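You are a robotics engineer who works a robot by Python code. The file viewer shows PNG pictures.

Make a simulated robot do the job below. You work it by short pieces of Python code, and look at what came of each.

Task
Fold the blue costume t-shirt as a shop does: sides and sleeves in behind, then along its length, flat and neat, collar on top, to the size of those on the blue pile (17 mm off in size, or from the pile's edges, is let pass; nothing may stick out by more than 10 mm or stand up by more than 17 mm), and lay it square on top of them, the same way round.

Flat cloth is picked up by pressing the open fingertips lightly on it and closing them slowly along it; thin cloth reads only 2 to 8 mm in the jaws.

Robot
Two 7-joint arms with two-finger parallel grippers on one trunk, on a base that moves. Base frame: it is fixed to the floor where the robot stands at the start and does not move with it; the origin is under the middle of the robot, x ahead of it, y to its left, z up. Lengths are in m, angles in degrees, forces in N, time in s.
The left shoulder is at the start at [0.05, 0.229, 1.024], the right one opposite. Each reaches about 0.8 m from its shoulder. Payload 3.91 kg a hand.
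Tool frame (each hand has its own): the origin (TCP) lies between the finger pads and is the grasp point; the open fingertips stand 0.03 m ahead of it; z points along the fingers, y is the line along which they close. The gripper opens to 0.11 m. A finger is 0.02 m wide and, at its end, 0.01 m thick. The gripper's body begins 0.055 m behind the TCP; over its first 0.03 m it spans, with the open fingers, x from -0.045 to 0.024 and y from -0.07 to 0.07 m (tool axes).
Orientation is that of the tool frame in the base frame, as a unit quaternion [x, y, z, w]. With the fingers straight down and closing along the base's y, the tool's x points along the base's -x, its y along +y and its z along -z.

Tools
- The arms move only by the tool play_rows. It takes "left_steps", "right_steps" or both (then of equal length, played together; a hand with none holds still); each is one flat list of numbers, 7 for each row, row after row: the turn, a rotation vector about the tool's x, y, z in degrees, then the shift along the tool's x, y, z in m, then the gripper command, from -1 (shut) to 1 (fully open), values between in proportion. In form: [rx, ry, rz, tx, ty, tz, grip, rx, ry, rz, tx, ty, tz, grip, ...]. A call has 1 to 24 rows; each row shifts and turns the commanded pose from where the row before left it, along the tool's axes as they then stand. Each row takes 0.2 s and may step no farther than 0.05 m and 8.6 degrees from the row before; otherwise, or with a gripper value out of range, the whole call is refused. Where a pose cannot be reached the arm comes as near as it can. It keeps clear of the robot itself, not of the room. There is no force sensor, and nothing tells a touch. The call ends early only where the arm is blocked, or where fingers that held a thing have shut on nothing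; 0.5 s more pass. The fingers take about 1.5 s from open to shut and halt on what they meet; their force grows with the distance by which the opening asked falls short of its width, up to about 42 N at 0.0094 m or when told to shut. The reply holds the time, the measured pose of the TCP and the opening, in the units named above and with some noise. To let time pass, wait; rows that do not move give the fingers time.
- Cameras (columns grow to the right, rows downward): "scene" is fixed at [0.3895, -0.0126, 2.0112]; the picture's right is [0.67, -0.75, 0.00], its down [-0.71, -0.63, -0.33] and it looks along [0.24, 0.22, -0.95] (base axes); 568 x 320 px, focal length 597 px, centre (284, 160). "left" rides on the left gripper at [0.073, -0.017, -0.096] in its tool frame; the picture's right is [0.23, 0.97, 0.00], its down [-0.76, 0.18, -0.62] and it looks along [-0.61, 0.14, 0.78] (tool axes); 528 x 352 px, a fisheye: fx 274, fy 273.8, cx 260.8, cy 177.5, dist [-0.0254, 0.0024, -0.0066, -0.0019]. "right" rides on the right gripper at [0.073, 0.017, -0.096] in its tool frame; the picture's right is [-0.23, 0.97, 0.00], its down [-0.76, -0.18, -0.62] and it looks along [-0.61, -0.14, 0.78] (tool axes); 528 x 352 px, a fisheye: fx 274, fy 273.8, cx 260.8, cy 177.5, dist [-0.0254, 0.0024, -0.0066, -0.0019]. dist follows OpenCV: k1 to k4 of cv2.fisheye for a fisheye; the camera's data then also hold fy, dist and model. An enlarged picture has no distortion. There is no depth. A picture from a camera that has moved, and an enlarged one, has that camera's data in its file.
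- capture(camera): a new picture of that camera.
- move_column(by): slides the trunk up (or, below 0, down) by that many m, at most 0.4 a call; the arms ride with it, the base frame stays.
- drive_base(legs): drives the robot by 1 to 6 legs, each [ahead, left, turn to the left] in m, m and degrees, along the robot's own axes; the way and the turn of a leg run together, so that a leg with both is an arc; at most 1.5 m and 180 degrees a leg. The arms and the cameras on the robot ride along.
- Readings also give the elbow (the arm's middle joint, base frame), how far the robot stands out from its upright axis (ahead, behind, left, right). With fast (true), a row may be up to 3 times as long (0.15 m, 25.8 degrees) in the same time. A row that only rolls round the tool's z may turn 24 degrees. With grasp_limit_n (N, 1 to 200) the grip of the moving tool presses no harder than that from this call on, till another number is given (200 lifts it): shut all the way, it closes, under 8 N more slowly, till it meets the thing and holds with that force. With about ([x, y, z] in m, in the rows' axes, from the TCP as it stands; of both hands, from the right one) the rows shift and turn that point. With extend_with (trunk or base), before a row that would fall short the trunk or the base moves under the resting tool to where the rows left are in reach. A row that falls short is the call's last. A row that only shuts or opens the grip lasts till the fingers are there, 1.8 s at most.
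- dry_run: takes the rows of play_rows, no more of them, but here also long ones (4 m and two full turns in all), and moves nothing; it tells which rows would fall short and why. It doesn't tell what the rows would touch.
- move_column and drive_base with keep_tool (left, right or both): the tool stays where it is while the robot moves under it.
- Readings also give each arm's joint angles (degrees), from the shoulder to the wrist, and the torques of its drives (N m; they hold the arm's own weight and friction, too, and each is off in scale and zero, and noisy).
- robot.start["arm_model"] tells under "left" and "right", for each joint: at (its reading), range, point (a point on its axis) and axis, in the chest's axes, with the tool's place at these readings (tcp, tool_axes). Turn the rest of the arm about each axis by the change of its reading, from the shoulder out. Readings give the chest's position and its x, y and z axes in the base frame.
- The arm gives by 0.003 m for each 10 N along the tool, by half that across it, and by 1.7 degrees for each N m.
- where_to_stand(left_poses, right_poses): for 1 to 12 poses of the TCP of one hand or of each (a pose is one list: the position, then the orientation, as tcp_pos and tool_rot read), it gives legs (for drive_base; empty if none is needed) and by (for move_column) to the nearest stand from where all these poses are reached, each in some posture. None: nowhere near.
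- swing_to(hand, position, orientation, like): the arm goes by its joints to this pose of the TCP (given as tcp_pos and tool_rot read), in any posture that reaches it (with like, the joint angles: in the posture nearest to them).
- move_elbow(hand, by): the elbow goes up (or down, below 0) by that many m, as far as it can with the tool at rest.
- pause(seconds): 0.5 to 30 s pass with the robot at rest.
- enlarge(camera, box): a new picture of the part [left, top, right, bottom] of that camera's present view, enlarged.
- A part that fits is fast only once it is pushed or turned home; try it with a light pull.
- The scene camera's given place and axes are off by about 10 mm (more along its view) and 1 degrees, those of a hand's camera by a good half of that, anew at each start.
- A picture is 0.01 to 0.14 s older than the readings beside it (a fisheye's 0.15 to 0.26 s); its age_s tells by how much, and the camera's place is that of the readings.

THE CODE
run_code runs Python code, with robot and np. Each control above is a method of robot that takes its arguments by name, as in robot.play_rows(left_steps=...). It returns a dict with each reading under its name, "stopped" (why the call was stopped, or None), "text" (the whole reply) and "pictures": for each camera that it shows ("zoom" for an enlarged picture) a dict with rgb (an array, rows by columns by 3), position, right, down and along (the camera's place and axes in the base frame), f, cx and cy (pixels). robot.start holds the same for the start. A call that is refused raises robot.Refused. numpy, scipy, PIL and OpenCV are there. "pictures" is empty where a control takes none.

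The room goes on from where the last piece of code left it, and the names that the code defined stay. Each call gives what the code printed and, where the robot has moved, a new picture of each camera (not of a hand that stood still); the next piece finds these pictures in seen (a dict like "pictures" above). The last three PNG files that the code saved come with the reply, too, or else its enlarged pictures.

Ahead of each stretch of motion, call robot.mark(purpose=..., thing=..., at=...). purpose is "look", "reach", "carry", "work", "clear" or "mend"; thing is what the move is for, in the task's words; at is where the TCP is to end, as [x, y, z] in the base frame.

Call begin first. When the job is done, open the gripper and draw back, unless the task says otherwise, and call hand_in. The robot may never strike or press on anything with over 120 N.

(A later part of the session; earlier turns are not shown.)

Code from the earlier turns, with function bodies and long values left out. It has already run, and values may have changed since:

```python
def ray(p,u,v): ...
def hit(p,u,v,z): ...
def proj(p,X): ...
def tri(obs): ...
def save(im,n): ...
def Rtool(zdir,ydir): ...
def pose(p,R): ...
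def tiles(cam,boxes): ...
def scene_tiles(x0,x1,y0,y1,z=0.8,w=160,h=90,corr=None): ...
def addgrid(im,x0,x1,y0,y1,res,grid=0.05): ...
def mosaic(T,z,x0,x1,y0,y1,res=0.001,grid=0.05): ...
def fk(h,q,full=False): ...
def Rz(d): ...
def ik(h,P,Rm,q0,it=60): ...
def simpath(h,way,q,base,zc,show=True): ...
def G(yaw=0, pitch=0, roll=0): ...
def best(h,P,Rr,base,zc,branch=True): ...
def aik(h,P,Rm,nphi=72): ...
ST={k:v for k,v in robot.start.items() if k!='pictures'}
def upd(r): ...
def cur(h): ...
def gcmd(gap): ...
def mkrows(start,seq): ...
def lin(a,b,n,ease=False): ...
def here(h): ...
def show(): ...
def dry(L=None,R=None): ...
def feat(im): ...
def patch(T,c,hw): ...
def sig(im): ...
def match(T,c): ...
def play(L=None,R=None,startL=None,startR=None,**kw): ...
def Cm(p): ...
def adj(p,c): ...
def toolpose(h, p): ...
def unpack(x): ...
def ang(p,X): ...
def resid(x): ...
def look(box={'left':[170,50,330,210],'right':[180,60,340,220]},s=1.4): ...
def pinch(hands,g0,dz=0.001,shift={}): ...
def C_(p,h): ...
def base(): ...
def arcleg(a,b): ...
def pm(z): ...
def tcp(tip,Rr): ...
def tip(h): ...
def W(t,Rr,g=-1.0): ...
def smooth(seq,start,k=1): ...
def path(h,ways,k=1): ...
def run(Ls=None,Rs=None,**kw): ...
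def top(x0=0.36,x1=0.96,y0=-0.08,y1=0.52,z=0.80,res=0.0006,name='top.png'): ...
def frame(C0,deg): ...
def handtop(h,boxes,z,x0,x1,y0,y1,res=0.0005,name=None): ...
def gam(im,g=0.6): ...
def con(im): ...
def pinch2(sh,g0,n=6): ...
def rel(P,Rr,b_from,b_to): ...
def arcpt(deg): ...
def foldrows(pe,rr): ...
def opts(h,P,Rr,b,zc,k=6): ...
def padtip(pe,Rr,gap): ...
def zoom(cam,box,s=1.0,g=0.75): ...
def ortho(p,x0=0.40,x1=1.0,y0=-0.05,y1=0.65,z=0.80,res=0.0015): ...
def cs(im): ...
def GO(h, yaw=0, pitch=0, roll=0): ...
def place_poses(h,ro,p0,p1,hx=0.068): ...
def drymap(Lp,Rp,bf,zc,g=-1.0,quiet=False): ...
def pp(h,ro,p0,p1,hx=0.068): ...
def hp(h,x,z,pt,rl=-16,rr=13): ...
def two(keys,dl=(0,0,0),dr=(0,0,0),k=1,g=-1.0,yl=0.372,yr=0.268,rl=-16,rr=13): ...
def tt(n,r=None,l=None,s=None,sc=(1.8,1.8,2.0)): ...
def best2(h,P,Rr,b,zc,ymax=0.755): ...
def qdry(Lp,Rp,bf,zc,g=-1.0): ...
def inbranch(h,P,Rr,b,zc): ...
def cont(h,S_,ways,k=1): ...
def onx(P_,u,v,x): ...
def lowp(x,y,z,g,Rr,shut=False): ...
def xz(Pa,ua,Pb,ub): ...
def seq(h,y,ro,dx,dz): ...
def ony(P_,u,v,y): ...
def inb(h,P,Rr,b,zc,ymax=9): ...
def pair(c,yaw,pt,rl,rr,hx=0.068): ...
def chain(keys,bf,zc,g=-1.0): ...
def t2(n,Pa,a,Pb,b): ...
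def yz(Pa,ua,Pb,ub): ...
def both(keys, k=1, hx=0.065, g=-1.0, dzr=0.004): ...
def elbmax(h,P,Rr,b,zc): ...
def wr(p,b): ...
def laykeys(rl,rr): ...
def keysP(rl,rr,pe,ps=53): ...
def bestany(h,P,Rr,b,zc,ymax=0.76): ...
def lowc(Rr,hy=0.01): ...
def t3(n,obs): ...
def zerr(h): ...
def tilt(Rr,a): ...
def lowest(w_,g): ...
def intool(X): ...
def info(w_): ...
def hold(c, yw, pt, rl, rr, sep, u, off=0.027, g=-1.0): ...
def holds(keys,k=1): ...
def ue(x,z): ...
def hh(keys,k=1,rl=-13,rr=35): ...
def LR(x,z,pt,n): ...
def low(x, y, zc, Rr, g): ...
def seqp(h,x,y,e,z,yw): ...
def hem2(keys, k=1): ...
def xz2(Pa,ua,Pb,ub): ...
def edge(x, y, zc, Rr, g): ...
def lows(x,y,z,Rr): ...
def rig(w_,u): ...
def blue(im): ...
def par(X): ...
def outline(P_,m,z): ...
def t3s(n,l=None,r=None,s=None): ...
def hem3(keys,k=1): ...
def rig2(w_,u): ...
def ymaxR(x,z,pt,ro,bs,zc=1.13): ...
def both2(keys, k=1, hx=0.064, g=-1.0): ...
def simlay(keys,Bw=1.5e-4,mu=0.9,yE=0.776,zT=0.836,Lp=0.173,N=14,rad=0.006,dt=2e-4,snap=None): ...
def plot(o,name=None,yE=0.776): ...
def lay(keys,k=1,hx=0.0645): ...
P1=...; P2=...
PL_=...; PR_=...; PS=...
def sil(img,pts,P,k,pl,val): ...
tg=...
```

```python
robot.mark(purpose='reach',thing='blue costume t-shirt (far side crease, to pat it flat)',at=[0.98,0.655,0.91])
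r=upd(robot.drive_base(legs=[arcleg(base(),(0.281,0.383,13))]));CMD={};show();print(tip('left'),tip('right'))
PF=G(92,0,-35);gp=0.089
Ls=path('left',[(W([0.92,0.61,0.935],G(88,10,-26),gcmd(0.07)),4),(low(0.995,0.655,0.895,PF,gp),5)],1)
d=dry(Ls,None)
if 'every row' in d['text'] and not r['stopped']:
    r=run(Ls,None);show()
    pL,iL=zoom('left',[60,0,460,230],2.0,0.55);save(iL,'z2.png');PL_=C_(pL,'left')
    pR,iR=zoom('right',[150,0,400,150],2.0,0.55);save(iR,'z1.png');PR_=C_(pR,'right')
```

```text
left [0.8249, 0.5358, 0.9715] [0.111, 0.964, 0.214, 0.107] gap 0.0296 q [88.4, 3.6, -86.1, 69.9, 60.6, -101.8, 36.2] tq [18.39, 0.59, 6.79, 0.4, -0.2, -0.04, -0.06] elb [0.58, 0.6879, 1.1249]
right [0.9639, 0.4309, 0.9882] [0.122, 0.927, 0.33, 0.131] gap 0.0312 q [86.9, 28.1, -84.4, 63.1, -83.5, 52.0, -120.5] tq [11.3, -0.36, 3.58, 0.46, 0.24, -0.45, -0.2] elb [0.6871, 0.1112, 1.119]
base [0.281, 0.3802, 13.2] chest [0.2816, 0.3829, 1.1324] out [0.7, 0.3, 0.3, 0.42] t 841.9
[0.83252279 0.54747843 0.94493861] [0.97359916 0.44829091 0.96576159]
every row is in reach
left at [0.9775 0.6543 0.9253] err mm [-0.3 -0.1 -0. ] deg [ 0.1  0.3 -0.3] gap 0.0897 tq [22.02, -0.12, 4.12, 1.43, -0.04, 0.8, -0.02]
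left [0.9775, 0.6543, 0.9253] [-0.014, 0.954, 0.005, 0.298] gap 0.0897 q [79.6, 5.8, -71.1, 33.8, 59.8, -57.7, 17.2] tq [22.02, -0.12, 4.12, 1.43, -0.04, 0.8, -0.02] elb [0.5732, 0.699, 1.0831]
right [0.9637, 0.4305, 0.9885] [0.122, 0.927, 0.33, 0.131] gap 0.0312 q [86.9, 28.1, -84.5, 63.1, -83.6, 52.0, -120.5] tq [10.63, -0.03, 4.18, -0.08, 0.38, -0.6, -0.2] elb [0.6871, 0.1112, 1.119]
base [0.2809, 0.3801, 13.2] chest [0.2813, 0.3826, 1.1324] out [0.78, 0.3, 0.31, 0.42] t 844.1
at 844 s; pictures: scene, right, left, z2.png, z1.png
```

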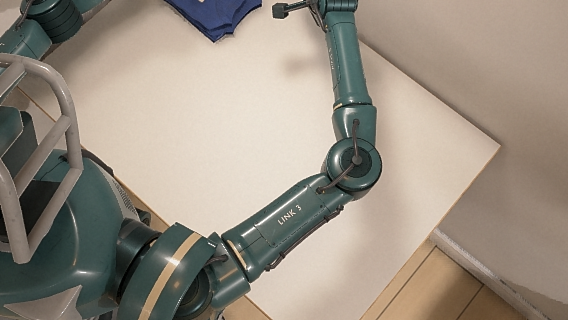

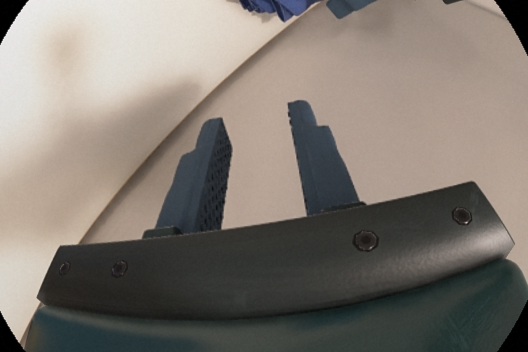

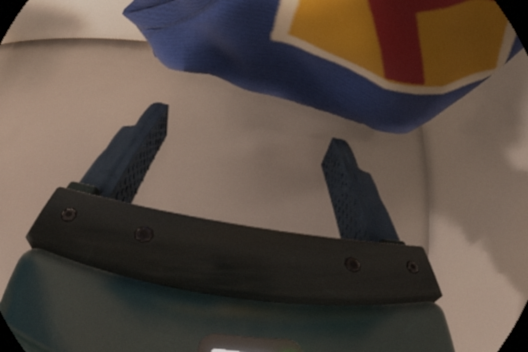

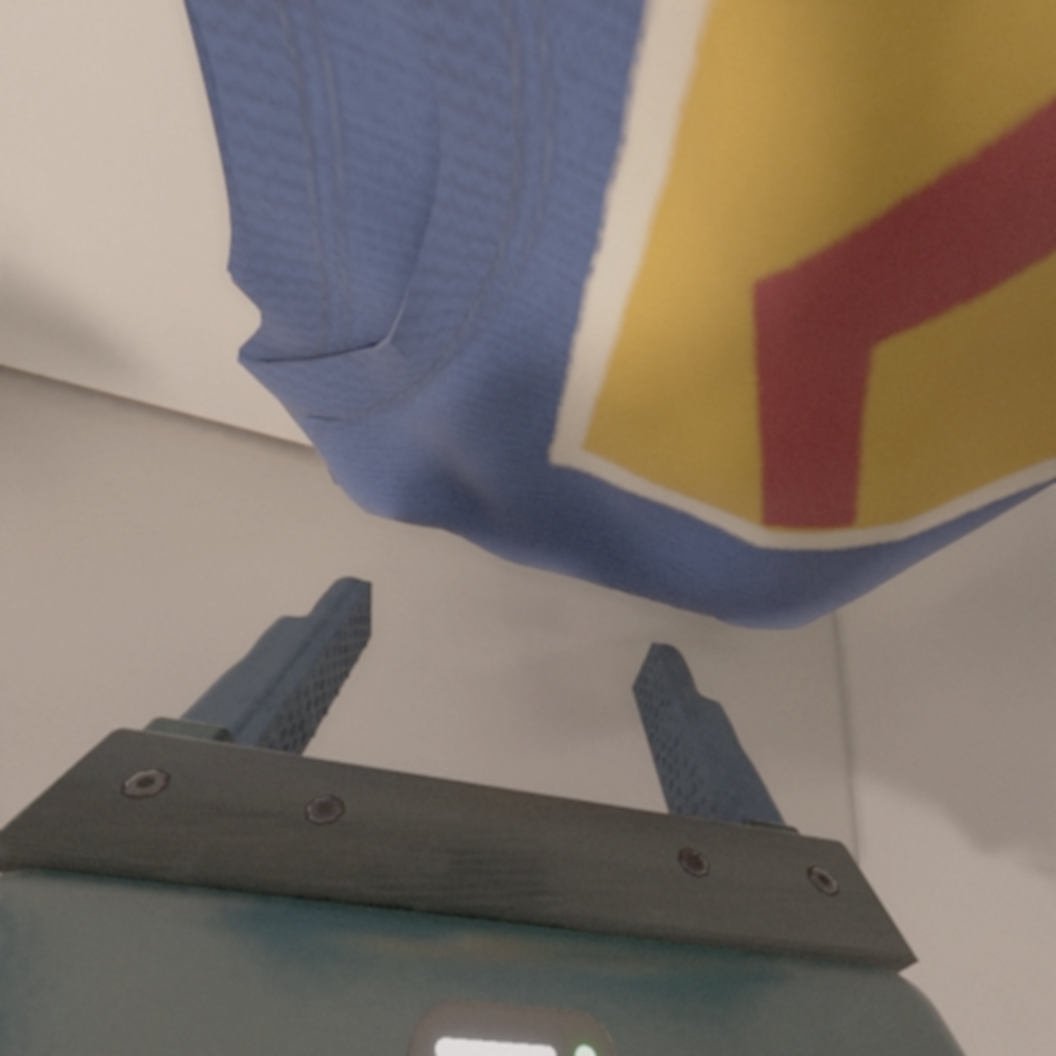

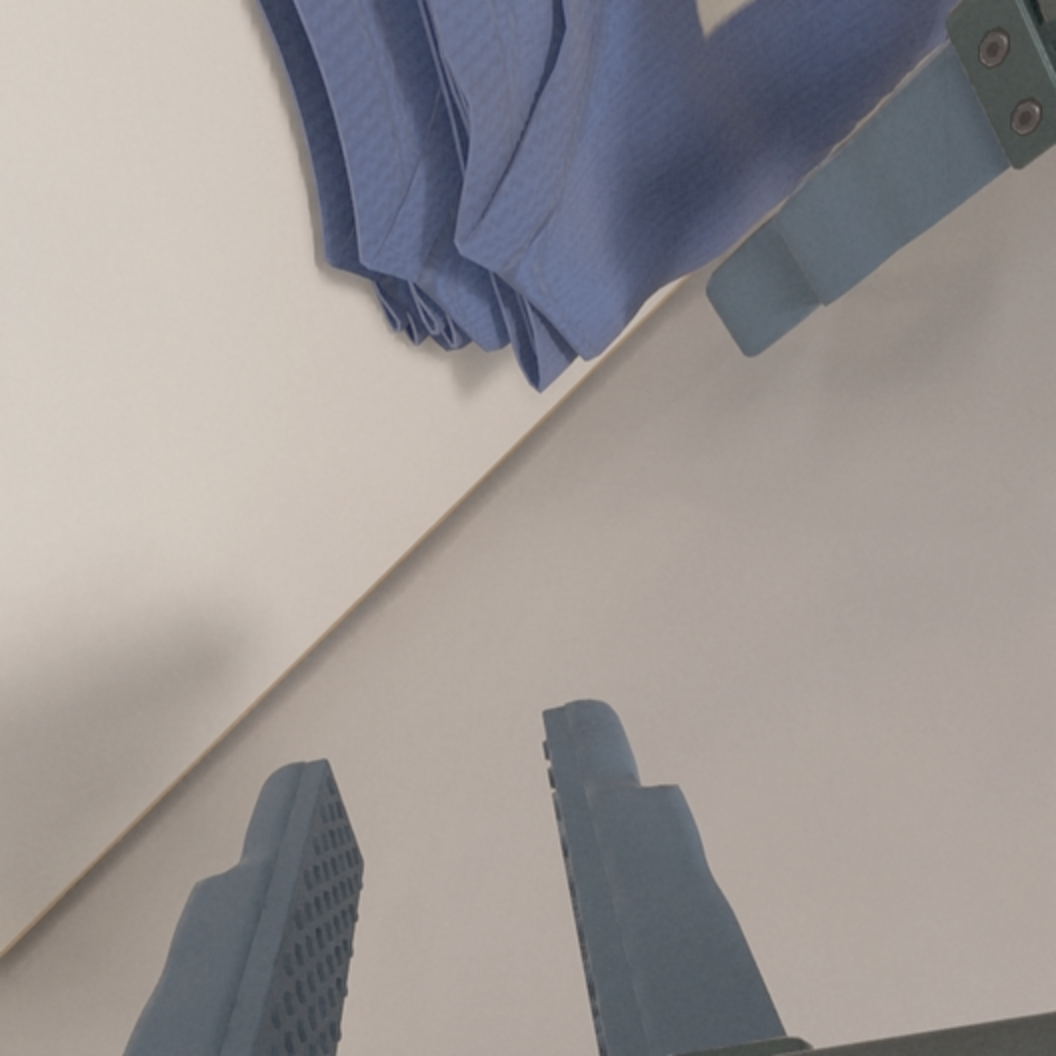

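```python
def skyline(P,img,k,cols,x=0.995,top_down=True):
    # boundary between blue cloth (above in the picture) and wall (below)
    out=[];im=img.astype(float);bl=(im[...,2]-im[...,0])>8
    for u in cols:
        v=np.where(bl[:int(0.62*im.shape[0]),u])[0]
        if len(v): out.append(onx(P,u/k,v.max()/k,x)[1:].tolist())
    return out
print(skyline(PL_,iL,2,range(380,860,50)))
robot.mark(purpose='work',thing='blue costume t-shirt (pat the far side flat)',at=[0.986,0.655,0.874])
r=run(path('left',[(low(1.002,0.655,0.875,PF,gp),2),(low(1.002,0.655,0.853,PF,gp),3),(low(1.002,0.655,0.844,PF,gp),3)],0),None);print(zerr('left'))
pL,iL=zoom('left',[60,0,460,230],2.0,0.55);save(iL,'z2.png')
pR,iR=zoom('right',[200,0,380,90],2.0,0.55);save(iR,'z1.png')
```

```text
[[0.604, 0.865], [0.6206, 0.8639], [0.6386, 0.8669], [0.657, 0.8699], [0.6757, 0.8697], [0.6951, 0.8708], [0.7153, 0.8716], [0.7362, 0.8732], [0.7582, 0.8695], [0.7822, 0.8553]]
left at [0.9853 0.6533 0.8776] err mm [ 0.5 -1.1  3.3] deg [-0.  -0.1 -0.3] gap 0.0893 tq [16.6, 0.41, 1.47, 1.18, 0.07, -0.32, -0.04]
[ 0.5 -1.1  3.3]
at 846 s; pictures: scene, left, z2.png, z1.png
```

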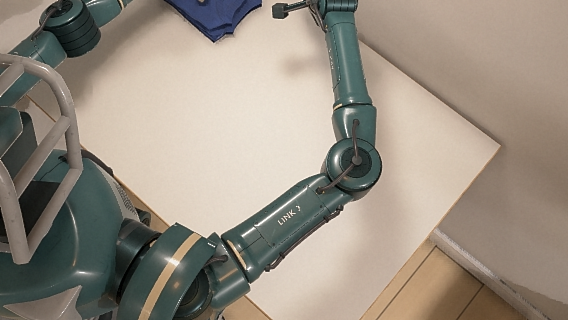

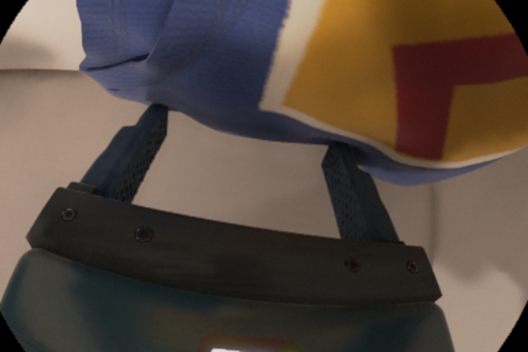

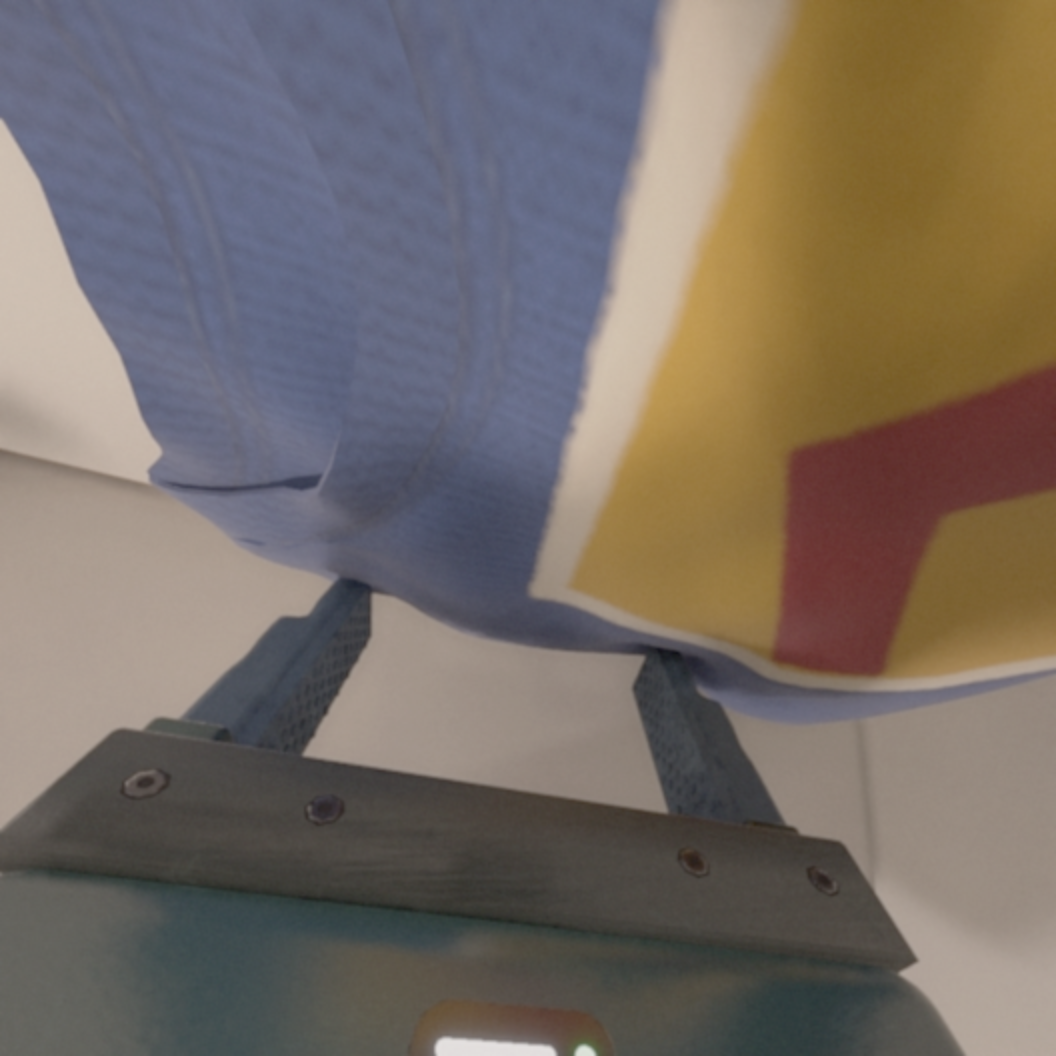

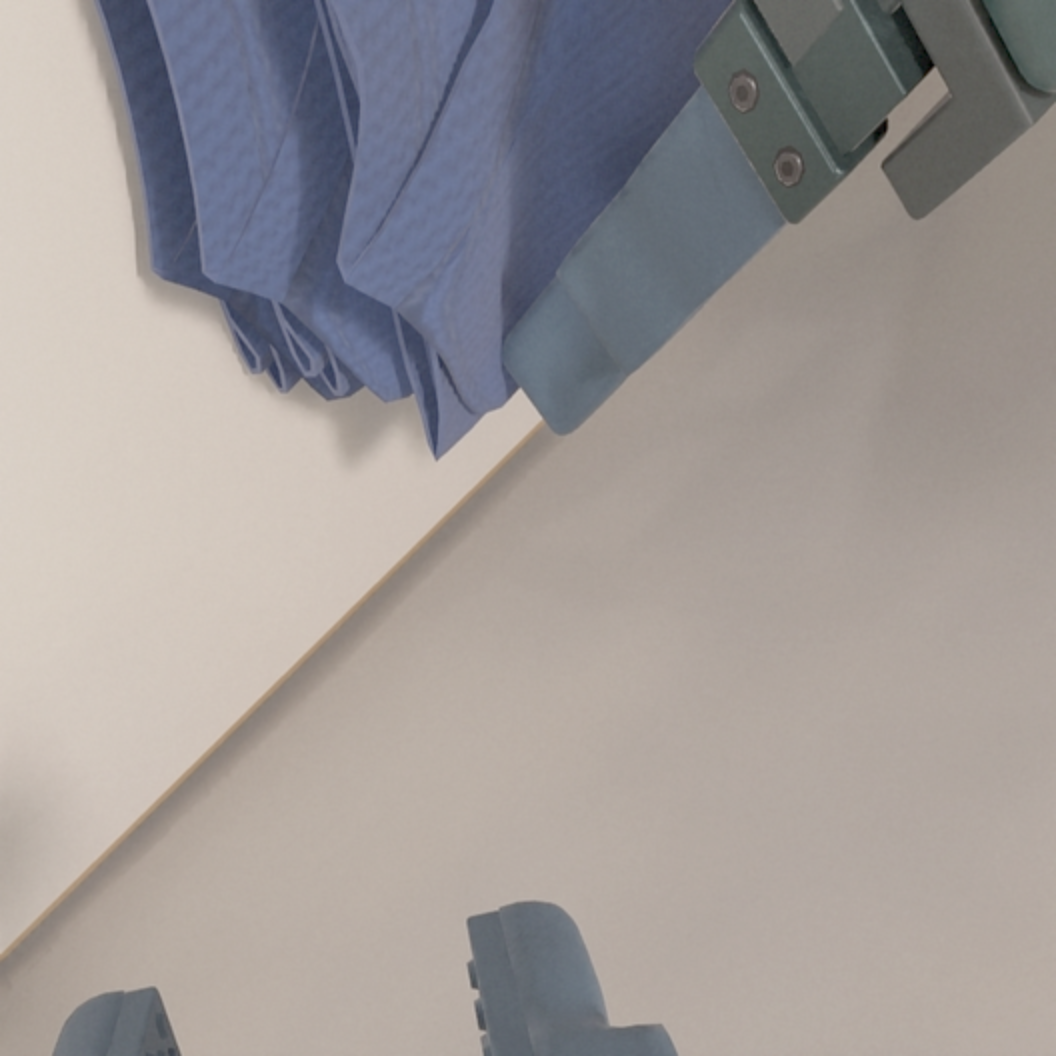

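```python
r=run(path('left',[(low(1.002,0.655,0.868,PF,gp),3),(low(1.004,0.688,0.885,PF,gp),3)],0),None)
pL,iL=zoom('left',[60,0,460,230],2.0,0.55);save(iL,'z2.png');PL_=C_(pL,'left')
print(skyline(PL_,iL,2,range(200,860,50)))
pR,iR=zoom('right',[200,0,380,90],2.0,0.55);save(iR,'z1.png')
```

```text
left at [0.9866 0.6872 0.9157] err mm [-0.2 -0.2  0.4] deg [ 0.2  0.2 -0.3] gap 0.0897 tq [22.17, 0.12, 2.78, 1.55, 0.13, 0.79, -0.06]
[[0.5858, 0.8559], [0.6019, 0.8636], [0.6293, 0.9127], [0.6387, 0.8961], [0.6472, 0.8691], [0.6627, 0.8683], [0.6791, 0.8686], [0.696, 0.8688], [0.7135, 0.8684], [0.7321, 0.8733], [0.7509, 0.8717], [0.7708, 0.8627], [0.7927, 0.8455], [0.8172, 0.8242]]
at 848 s; pictures: scene, left, z2.png, z1.png
```

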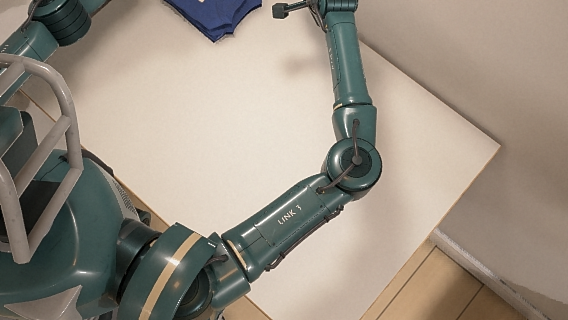

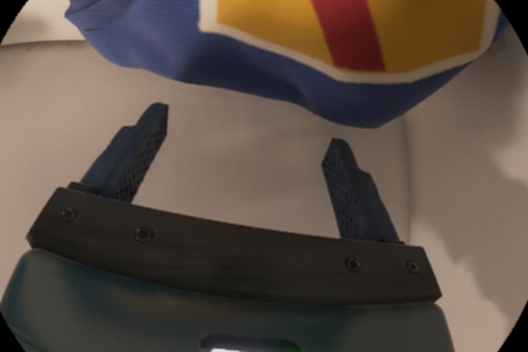

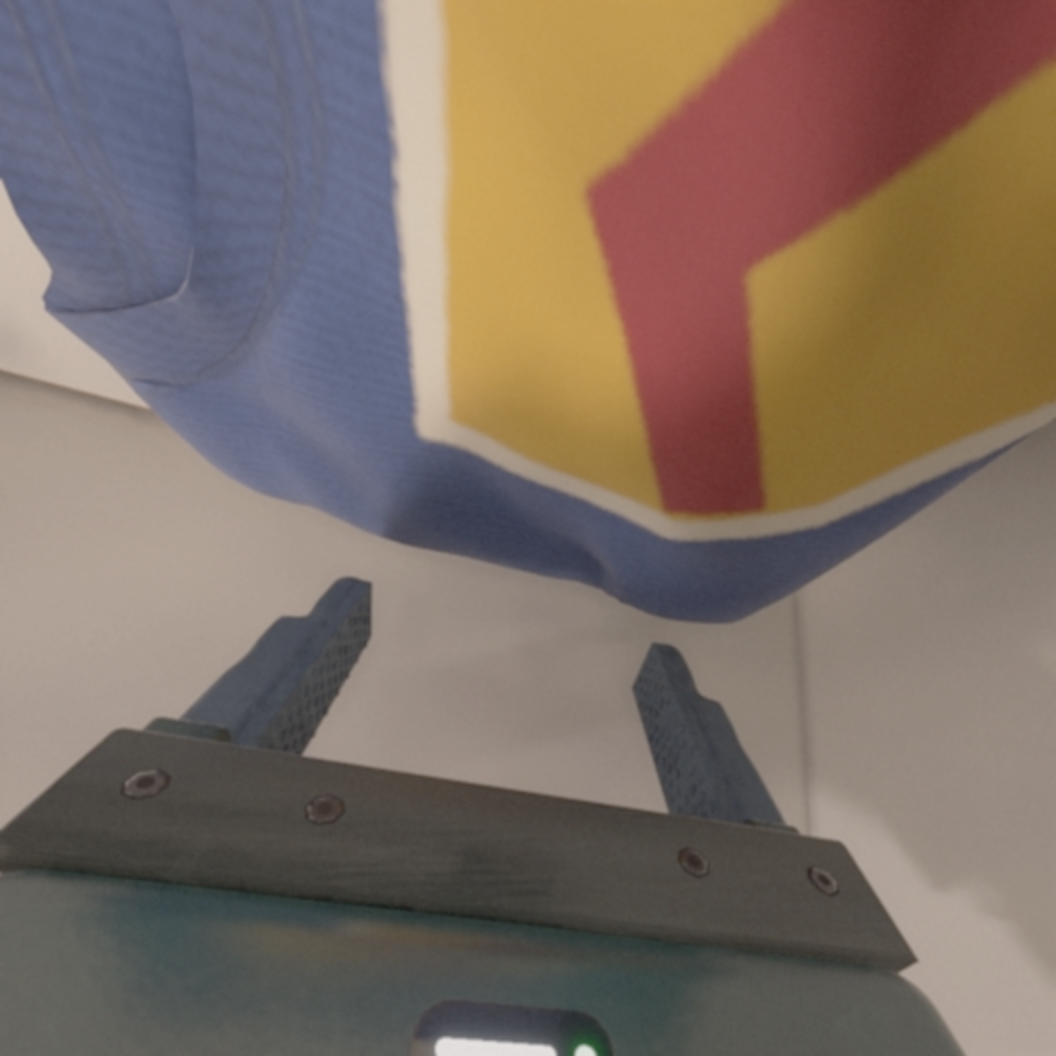

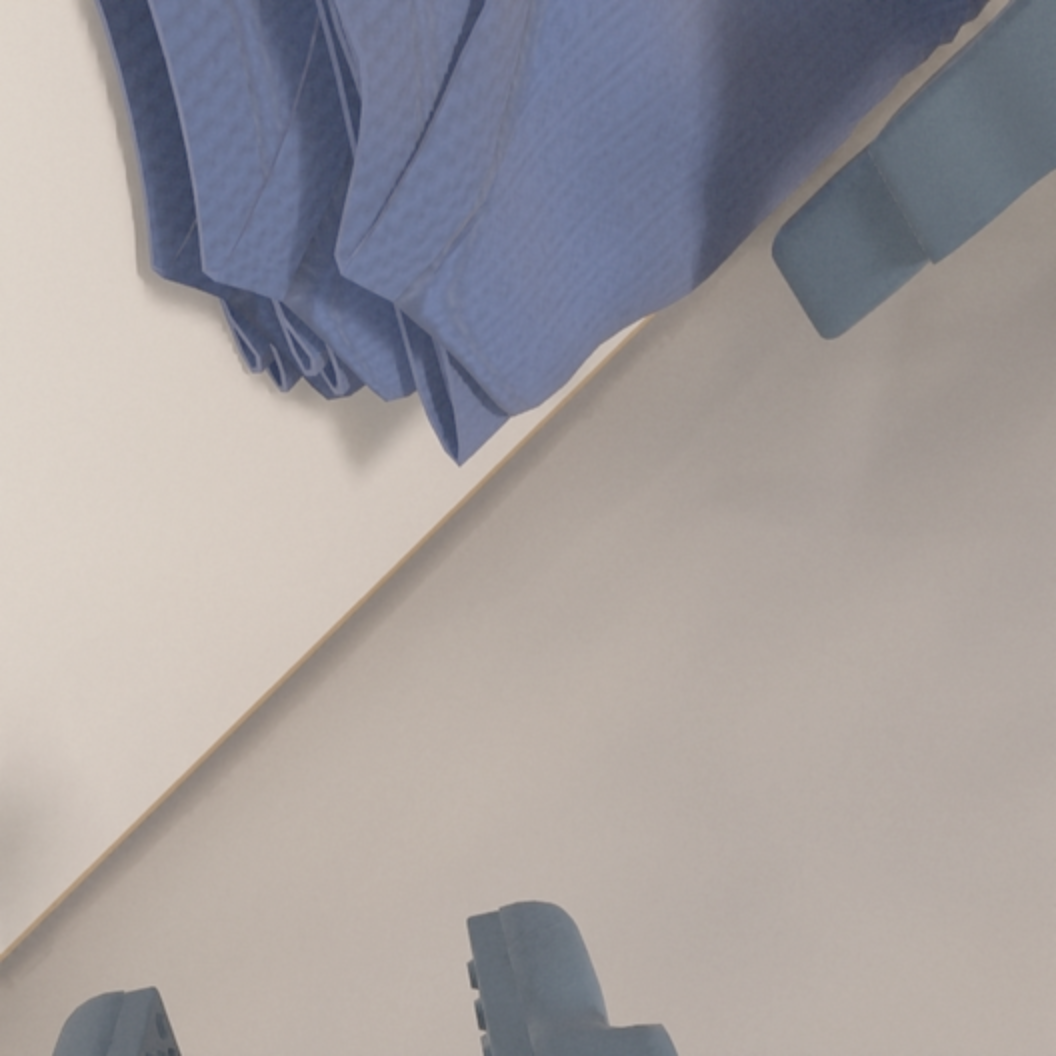

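```python
r=run(path('left',[(low(1.008,0.688,0.872,PF,gp),2),(low(1.009,0.688,0.852,PF,gp),3),(low(1.009,0.688,0.8425,PF,gp),3)],0),None);print(zerr('left'))
pR,iR=zoom('right',[200,0,380,90],2.0,0.55);save(iR,'z0.png')
r=upd(robot.pause(seconds=2.0))
r=run(path('left',[(low(1.009,0.688,0.868,PF,gp),3),(low(1.005,0.715,0.885,PF,gp),3)],0),None)
pL,iL=zoom('left',[60,0,460,230],2.0,0.55);save(iL,'z2.png');PL_=C_(pL,'left')
print(skyline(PL_,iL,2,range(100,800,50)))
pR,iR=zoom('right',[200,0,380,90],2.0,0.55);save(iR,'z1.png')
```

```text
left at [0.9893 0.6865 0.9024] err mm [-2.5 -0.9 29.6] deg [ 0.2  0.1 -0.3] gap 0.0897 tq [22.13, -0.15, 0.51, 2.82, 0.13, 0.7, 0.04]
[-2.5 -0.9 29.6]
left at [0.9852 0.7139 0.9453] err mm [-2.6 -0.5 30. ] deg [0.1 0.1 0.2] gap 0.0897 tq [21.9, 0.14, 2.23, 2.55, 0.03, 0.81, 0.03]
[[0.57, 0.8425], [0.5888, 0.8566], [0.6058, 0.8654], [0.6204, 0.8661], [0.6557, 0.942], [0.665, 0.9247], [0.668, 0.8712], [0.6844, 0.8704], [0.7017, 0.8701], [0.7196, 0.8701], [0.7387, 0.8739], [0.758, 0.8723], [0.778, 0.8575], [0.8002, 0.8285]]
at 852 s; pictures: scene, left, z0.png, z2.png, z1.png
```

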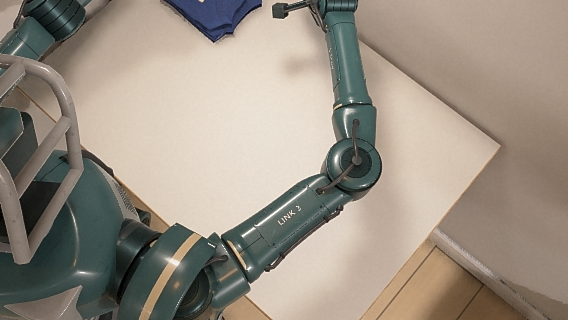

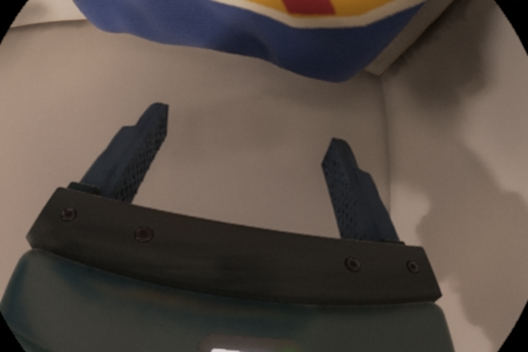

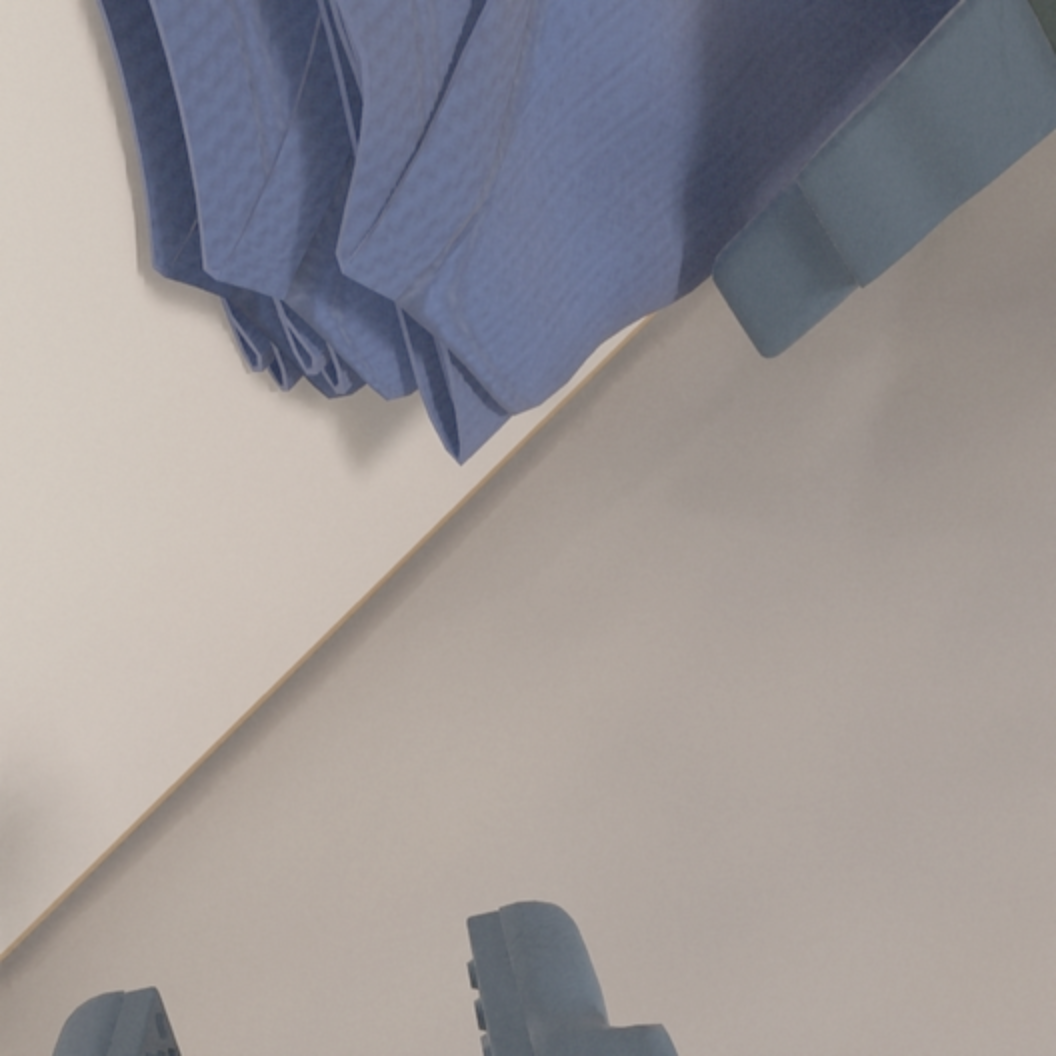

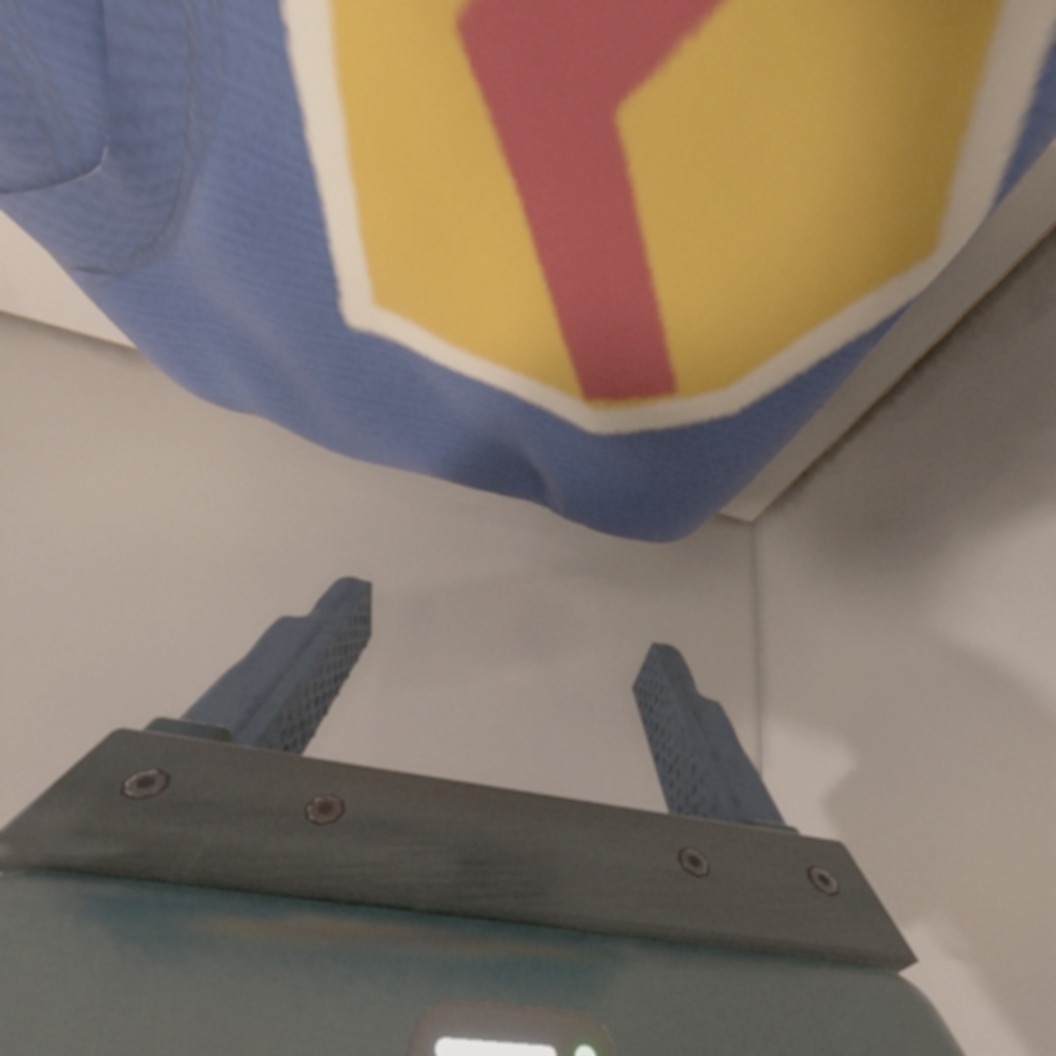

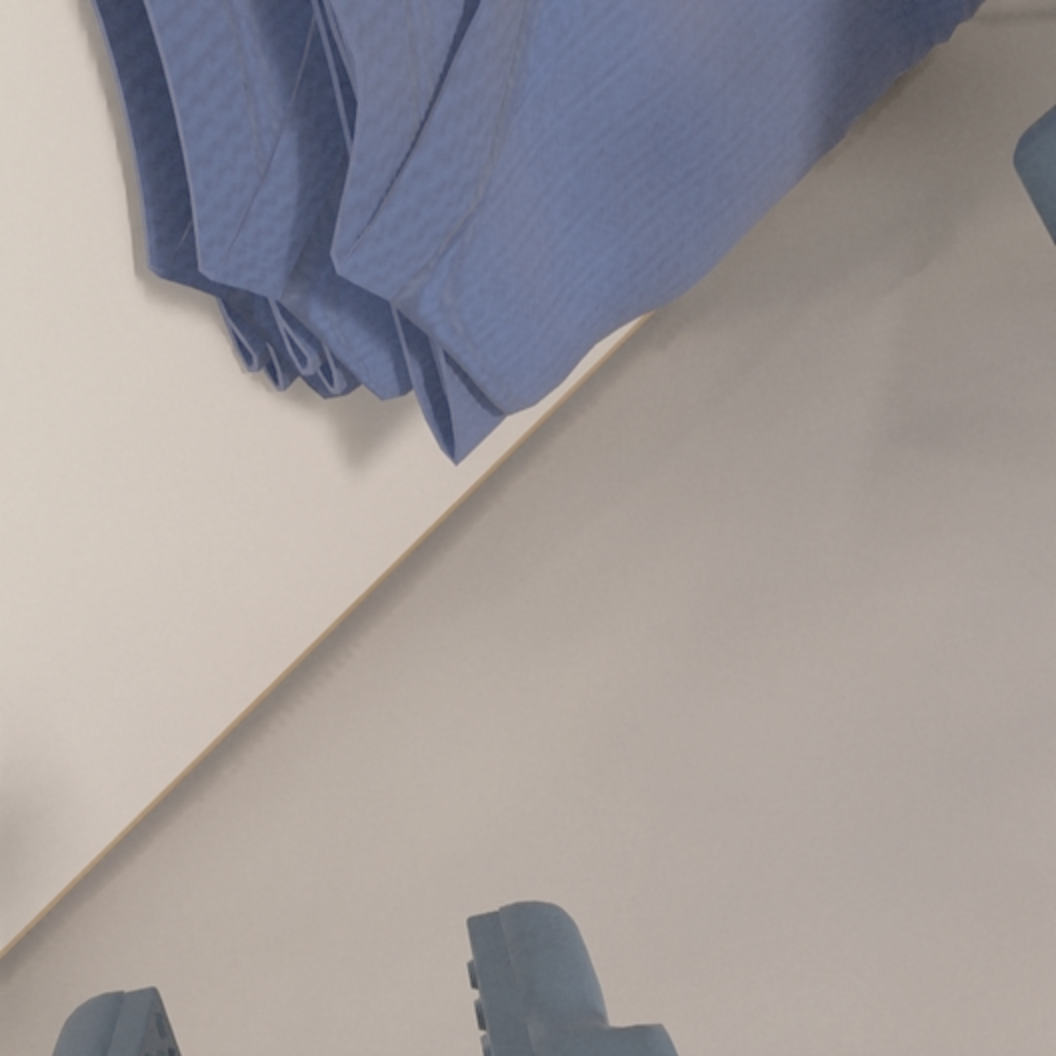

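```python
CMD={}
r=upd(robot.move_column(by=-0.08,keep_tool='both'));CMD={};show()
PF=G(92,0,-37)
Ls=path('left',[(low(1.008,0.69,0.88,PF,gp),3),(low(1.009,0.688,0.852,PF,gp),3),(low(1.009,0.688,0.8425,PF,gp),3)],0)
d=dry(Ls,None)
if 'every row' in d['text'] and ST['left_elbow'][1]<0.77:
    r=run(Ls,None);print(zerr('left'));show()
    pR,iR=zoom('right',[200,0,380,90],2.0,0.55);save(iR,'z0.png')
    pL,iL=zoom('left',[60,0,460,230],2.0,0.55);save(iL,'z2.png')
```

```text
left [0.9855, 0.7141, 0.9468] [-0.017, 0.953, 0.007, 0.302] gap 0.0897 q [88.5, 2.5, -48.7, 18.7, 49.3, -65.7, 0.7] tq [21.53, 0.28, 1.69, 2.9, 0.09, 0.84, 0.03] elb [0.5801, 0.6859, 1.059]
right [0.9637, 0.43, 0.9897] [0.122, 0.927, 0.331, 0.132] gap 0.0312 q [94.1, 26.9, -81.8, 60.8, -81.4, 60.2, -119.6] tq [10.34, -0.55, 3.73, 0.46, 0.27, -0.6, -0.18] elb [0.6868, 0.117, 1.077]
base [0.2809, 0.3801, 13.2] chest [0.2811, 0.3826, 1.0536] out [0.8, 0.3, 0.3, 0.42] t 854.3
every row is in reach
left at [0.9913 0.6871 0.8726] err mm [ 0.3 -0.3  0.1] deg [-0.1 -0.3 -0.1] gap 0.0897 tq [19.34, 0.16, 2.44, 2.35, 0.06, 0.18, -0.07]
[ 0.3 -0.3  0.1]
left [0.9913, 0.6871, 0.8726] [-0.016, 0.947, 0.004, 0.32] gap 0.0897 q [78.9, 2.9, -49.8, 25.9, 45.7, -58.7, 6.3] tq [19.34, 0.16, 2.44, 2.35, 0.06, 0.18, -0.07] elb [0.576, 0.6869, 1.0072]
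right [0.9639, 0.4301, 0.9883] [0.122, 0.927, 0.33, 0.131] gap 0.0312 q [94.0, 27.0, -81.8, 60.9, -81.4, 60.0, -119.5] tq [10.69, -0.11, 4.06, 0.38, 0.32, -0.56, -0.22] elb [0.6869, 0.1169, 1.0761]
base [0.281, 0.3801, 13.2] chest [0.2811, 0.3825, 1.0536] out [0.8, 0.3, 0.3, 0.42] t 856.4
at 857 s; pictures: scene, left, z0.png, z2.png
```

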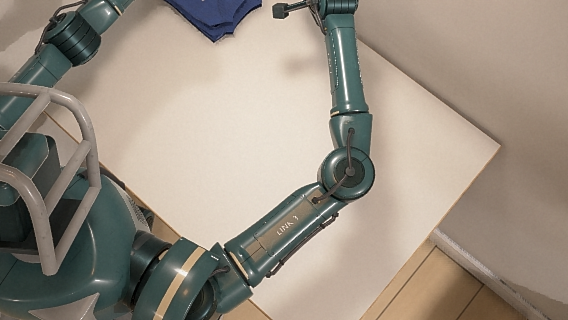

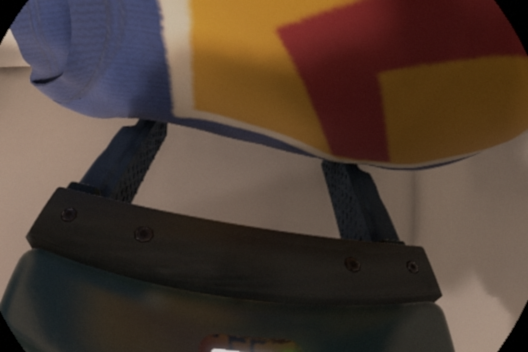

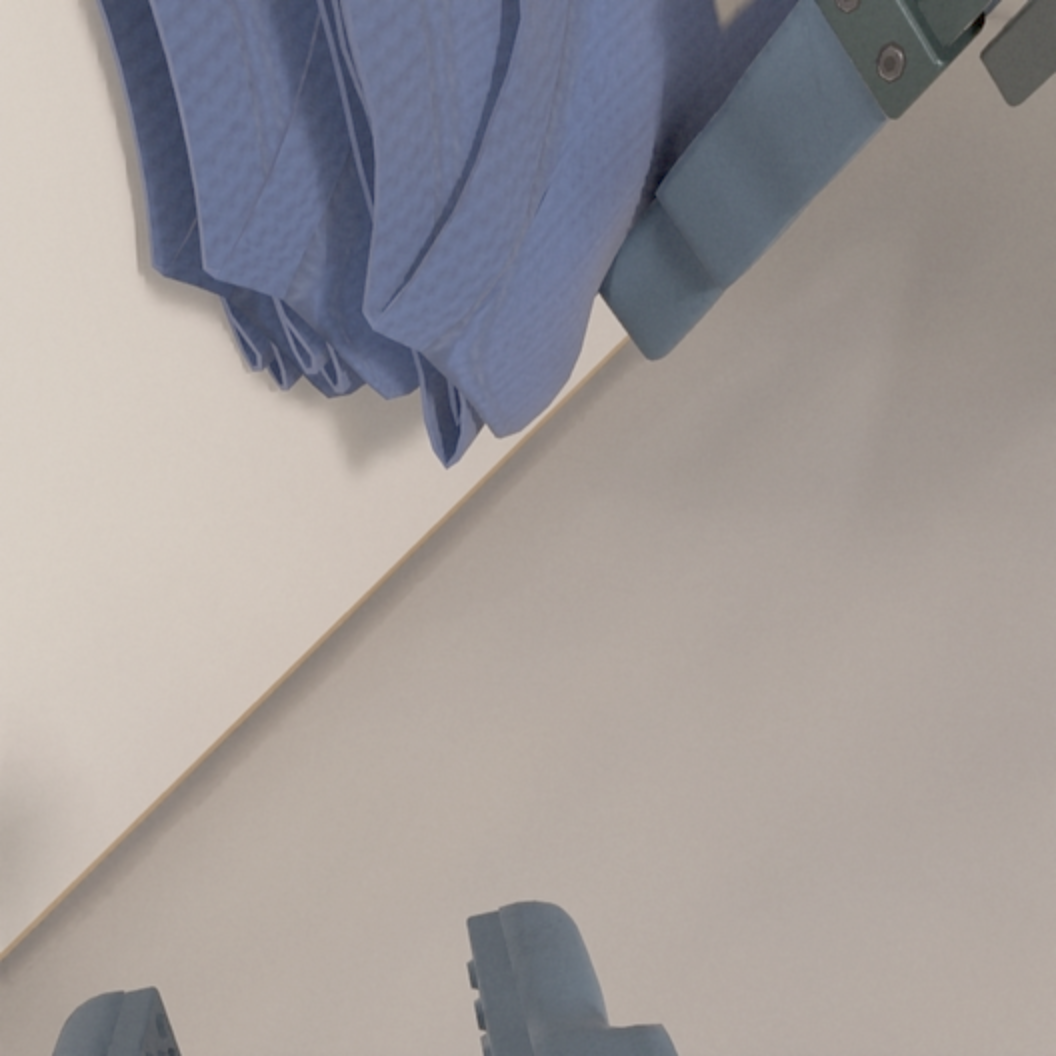

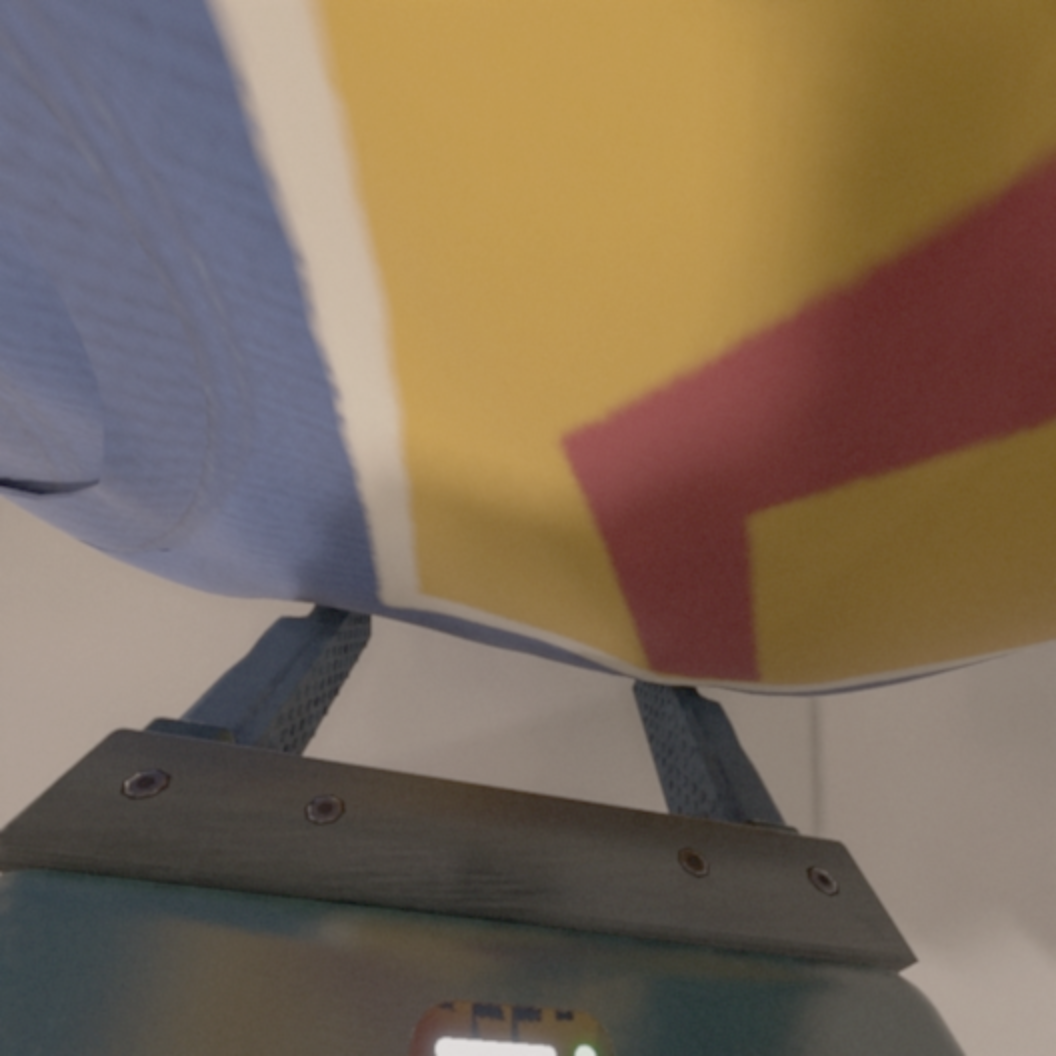

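```python
r=run(path('left',[(low(1.0085,0.688,0.8385,PF,gp),2)],0),None);print(zerr('left'))
r=upd(robot.pause(seconds=1.5))
Ls=path('left',[(low(1.009,0.688,0.868,PF,gp),3),(low(1.003,0.712,0.885,PF,gp),3)],0);d=dry(Ls,None)
r=run(Ls,None)
pL,iL=zoom('left',[60,0,460,230],2.0,0.55);save(iL,'z2.png');PL_=C_(pL,'left')
def skyline(P,img,k,cols,x=0.995,vmax=0.62):
    out=[];im=img.astype(float);bl=(im[...,2]-im[...,0])>18
    for u in cols:
        c=bl[:int(vmax*im.shape[0]),u];v=np.where(c)[0]
        if len(v):
            br=np.where(np.diff(v)>12)[0];seg=np.split(v,br+1);seg=[s for s in seg if s[-1]<len(c)-2] or seg
            out.append(onx(P,u/k,seg[-1][-1]/k,x)[1:].tolist())
    return out
print(skyline(PL_,iL,2,range(100,800,50)))
pR,iR=zoom('right',[200,0,380,90],2.0,0.55);save(iR,'z1.png')
```

```text
left at [0.9909 0.6868 0.8693] err mm [ 0.4 -0.6  0.8] deg [-0.  -0.3 -0.1] gap 0.0885 tq [18.19, 0.32, 1.82, 1.86, 0.02, -0.33, -0.15]
[ 0.4 -0.6  0.8]
every row is in reach
left at [0.9845 0.7105 0.9145] err mm [-0.5 -0.9 -0.5] deg [ 0.3  0.  -0.2] gap 0.0885 tq [21.49, 0.21, 2.92, 2.56, 0.02, 0.86, 0.0]
[[0.5821, 0.8517], [0.5973, 0.8586], [0.6121, 0.8633], [0.6247, 0.8598], [0.6382, 0.8569], [0.6539, 0.8604], [0.669, 0.8595], [0.6838, 0.8538], [0.7015, 0.8602], [0.7182, 0.8566], [0.7942, 0.8273]]
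at 861 s; pictures: scene, left, z2.png, z1.png
```

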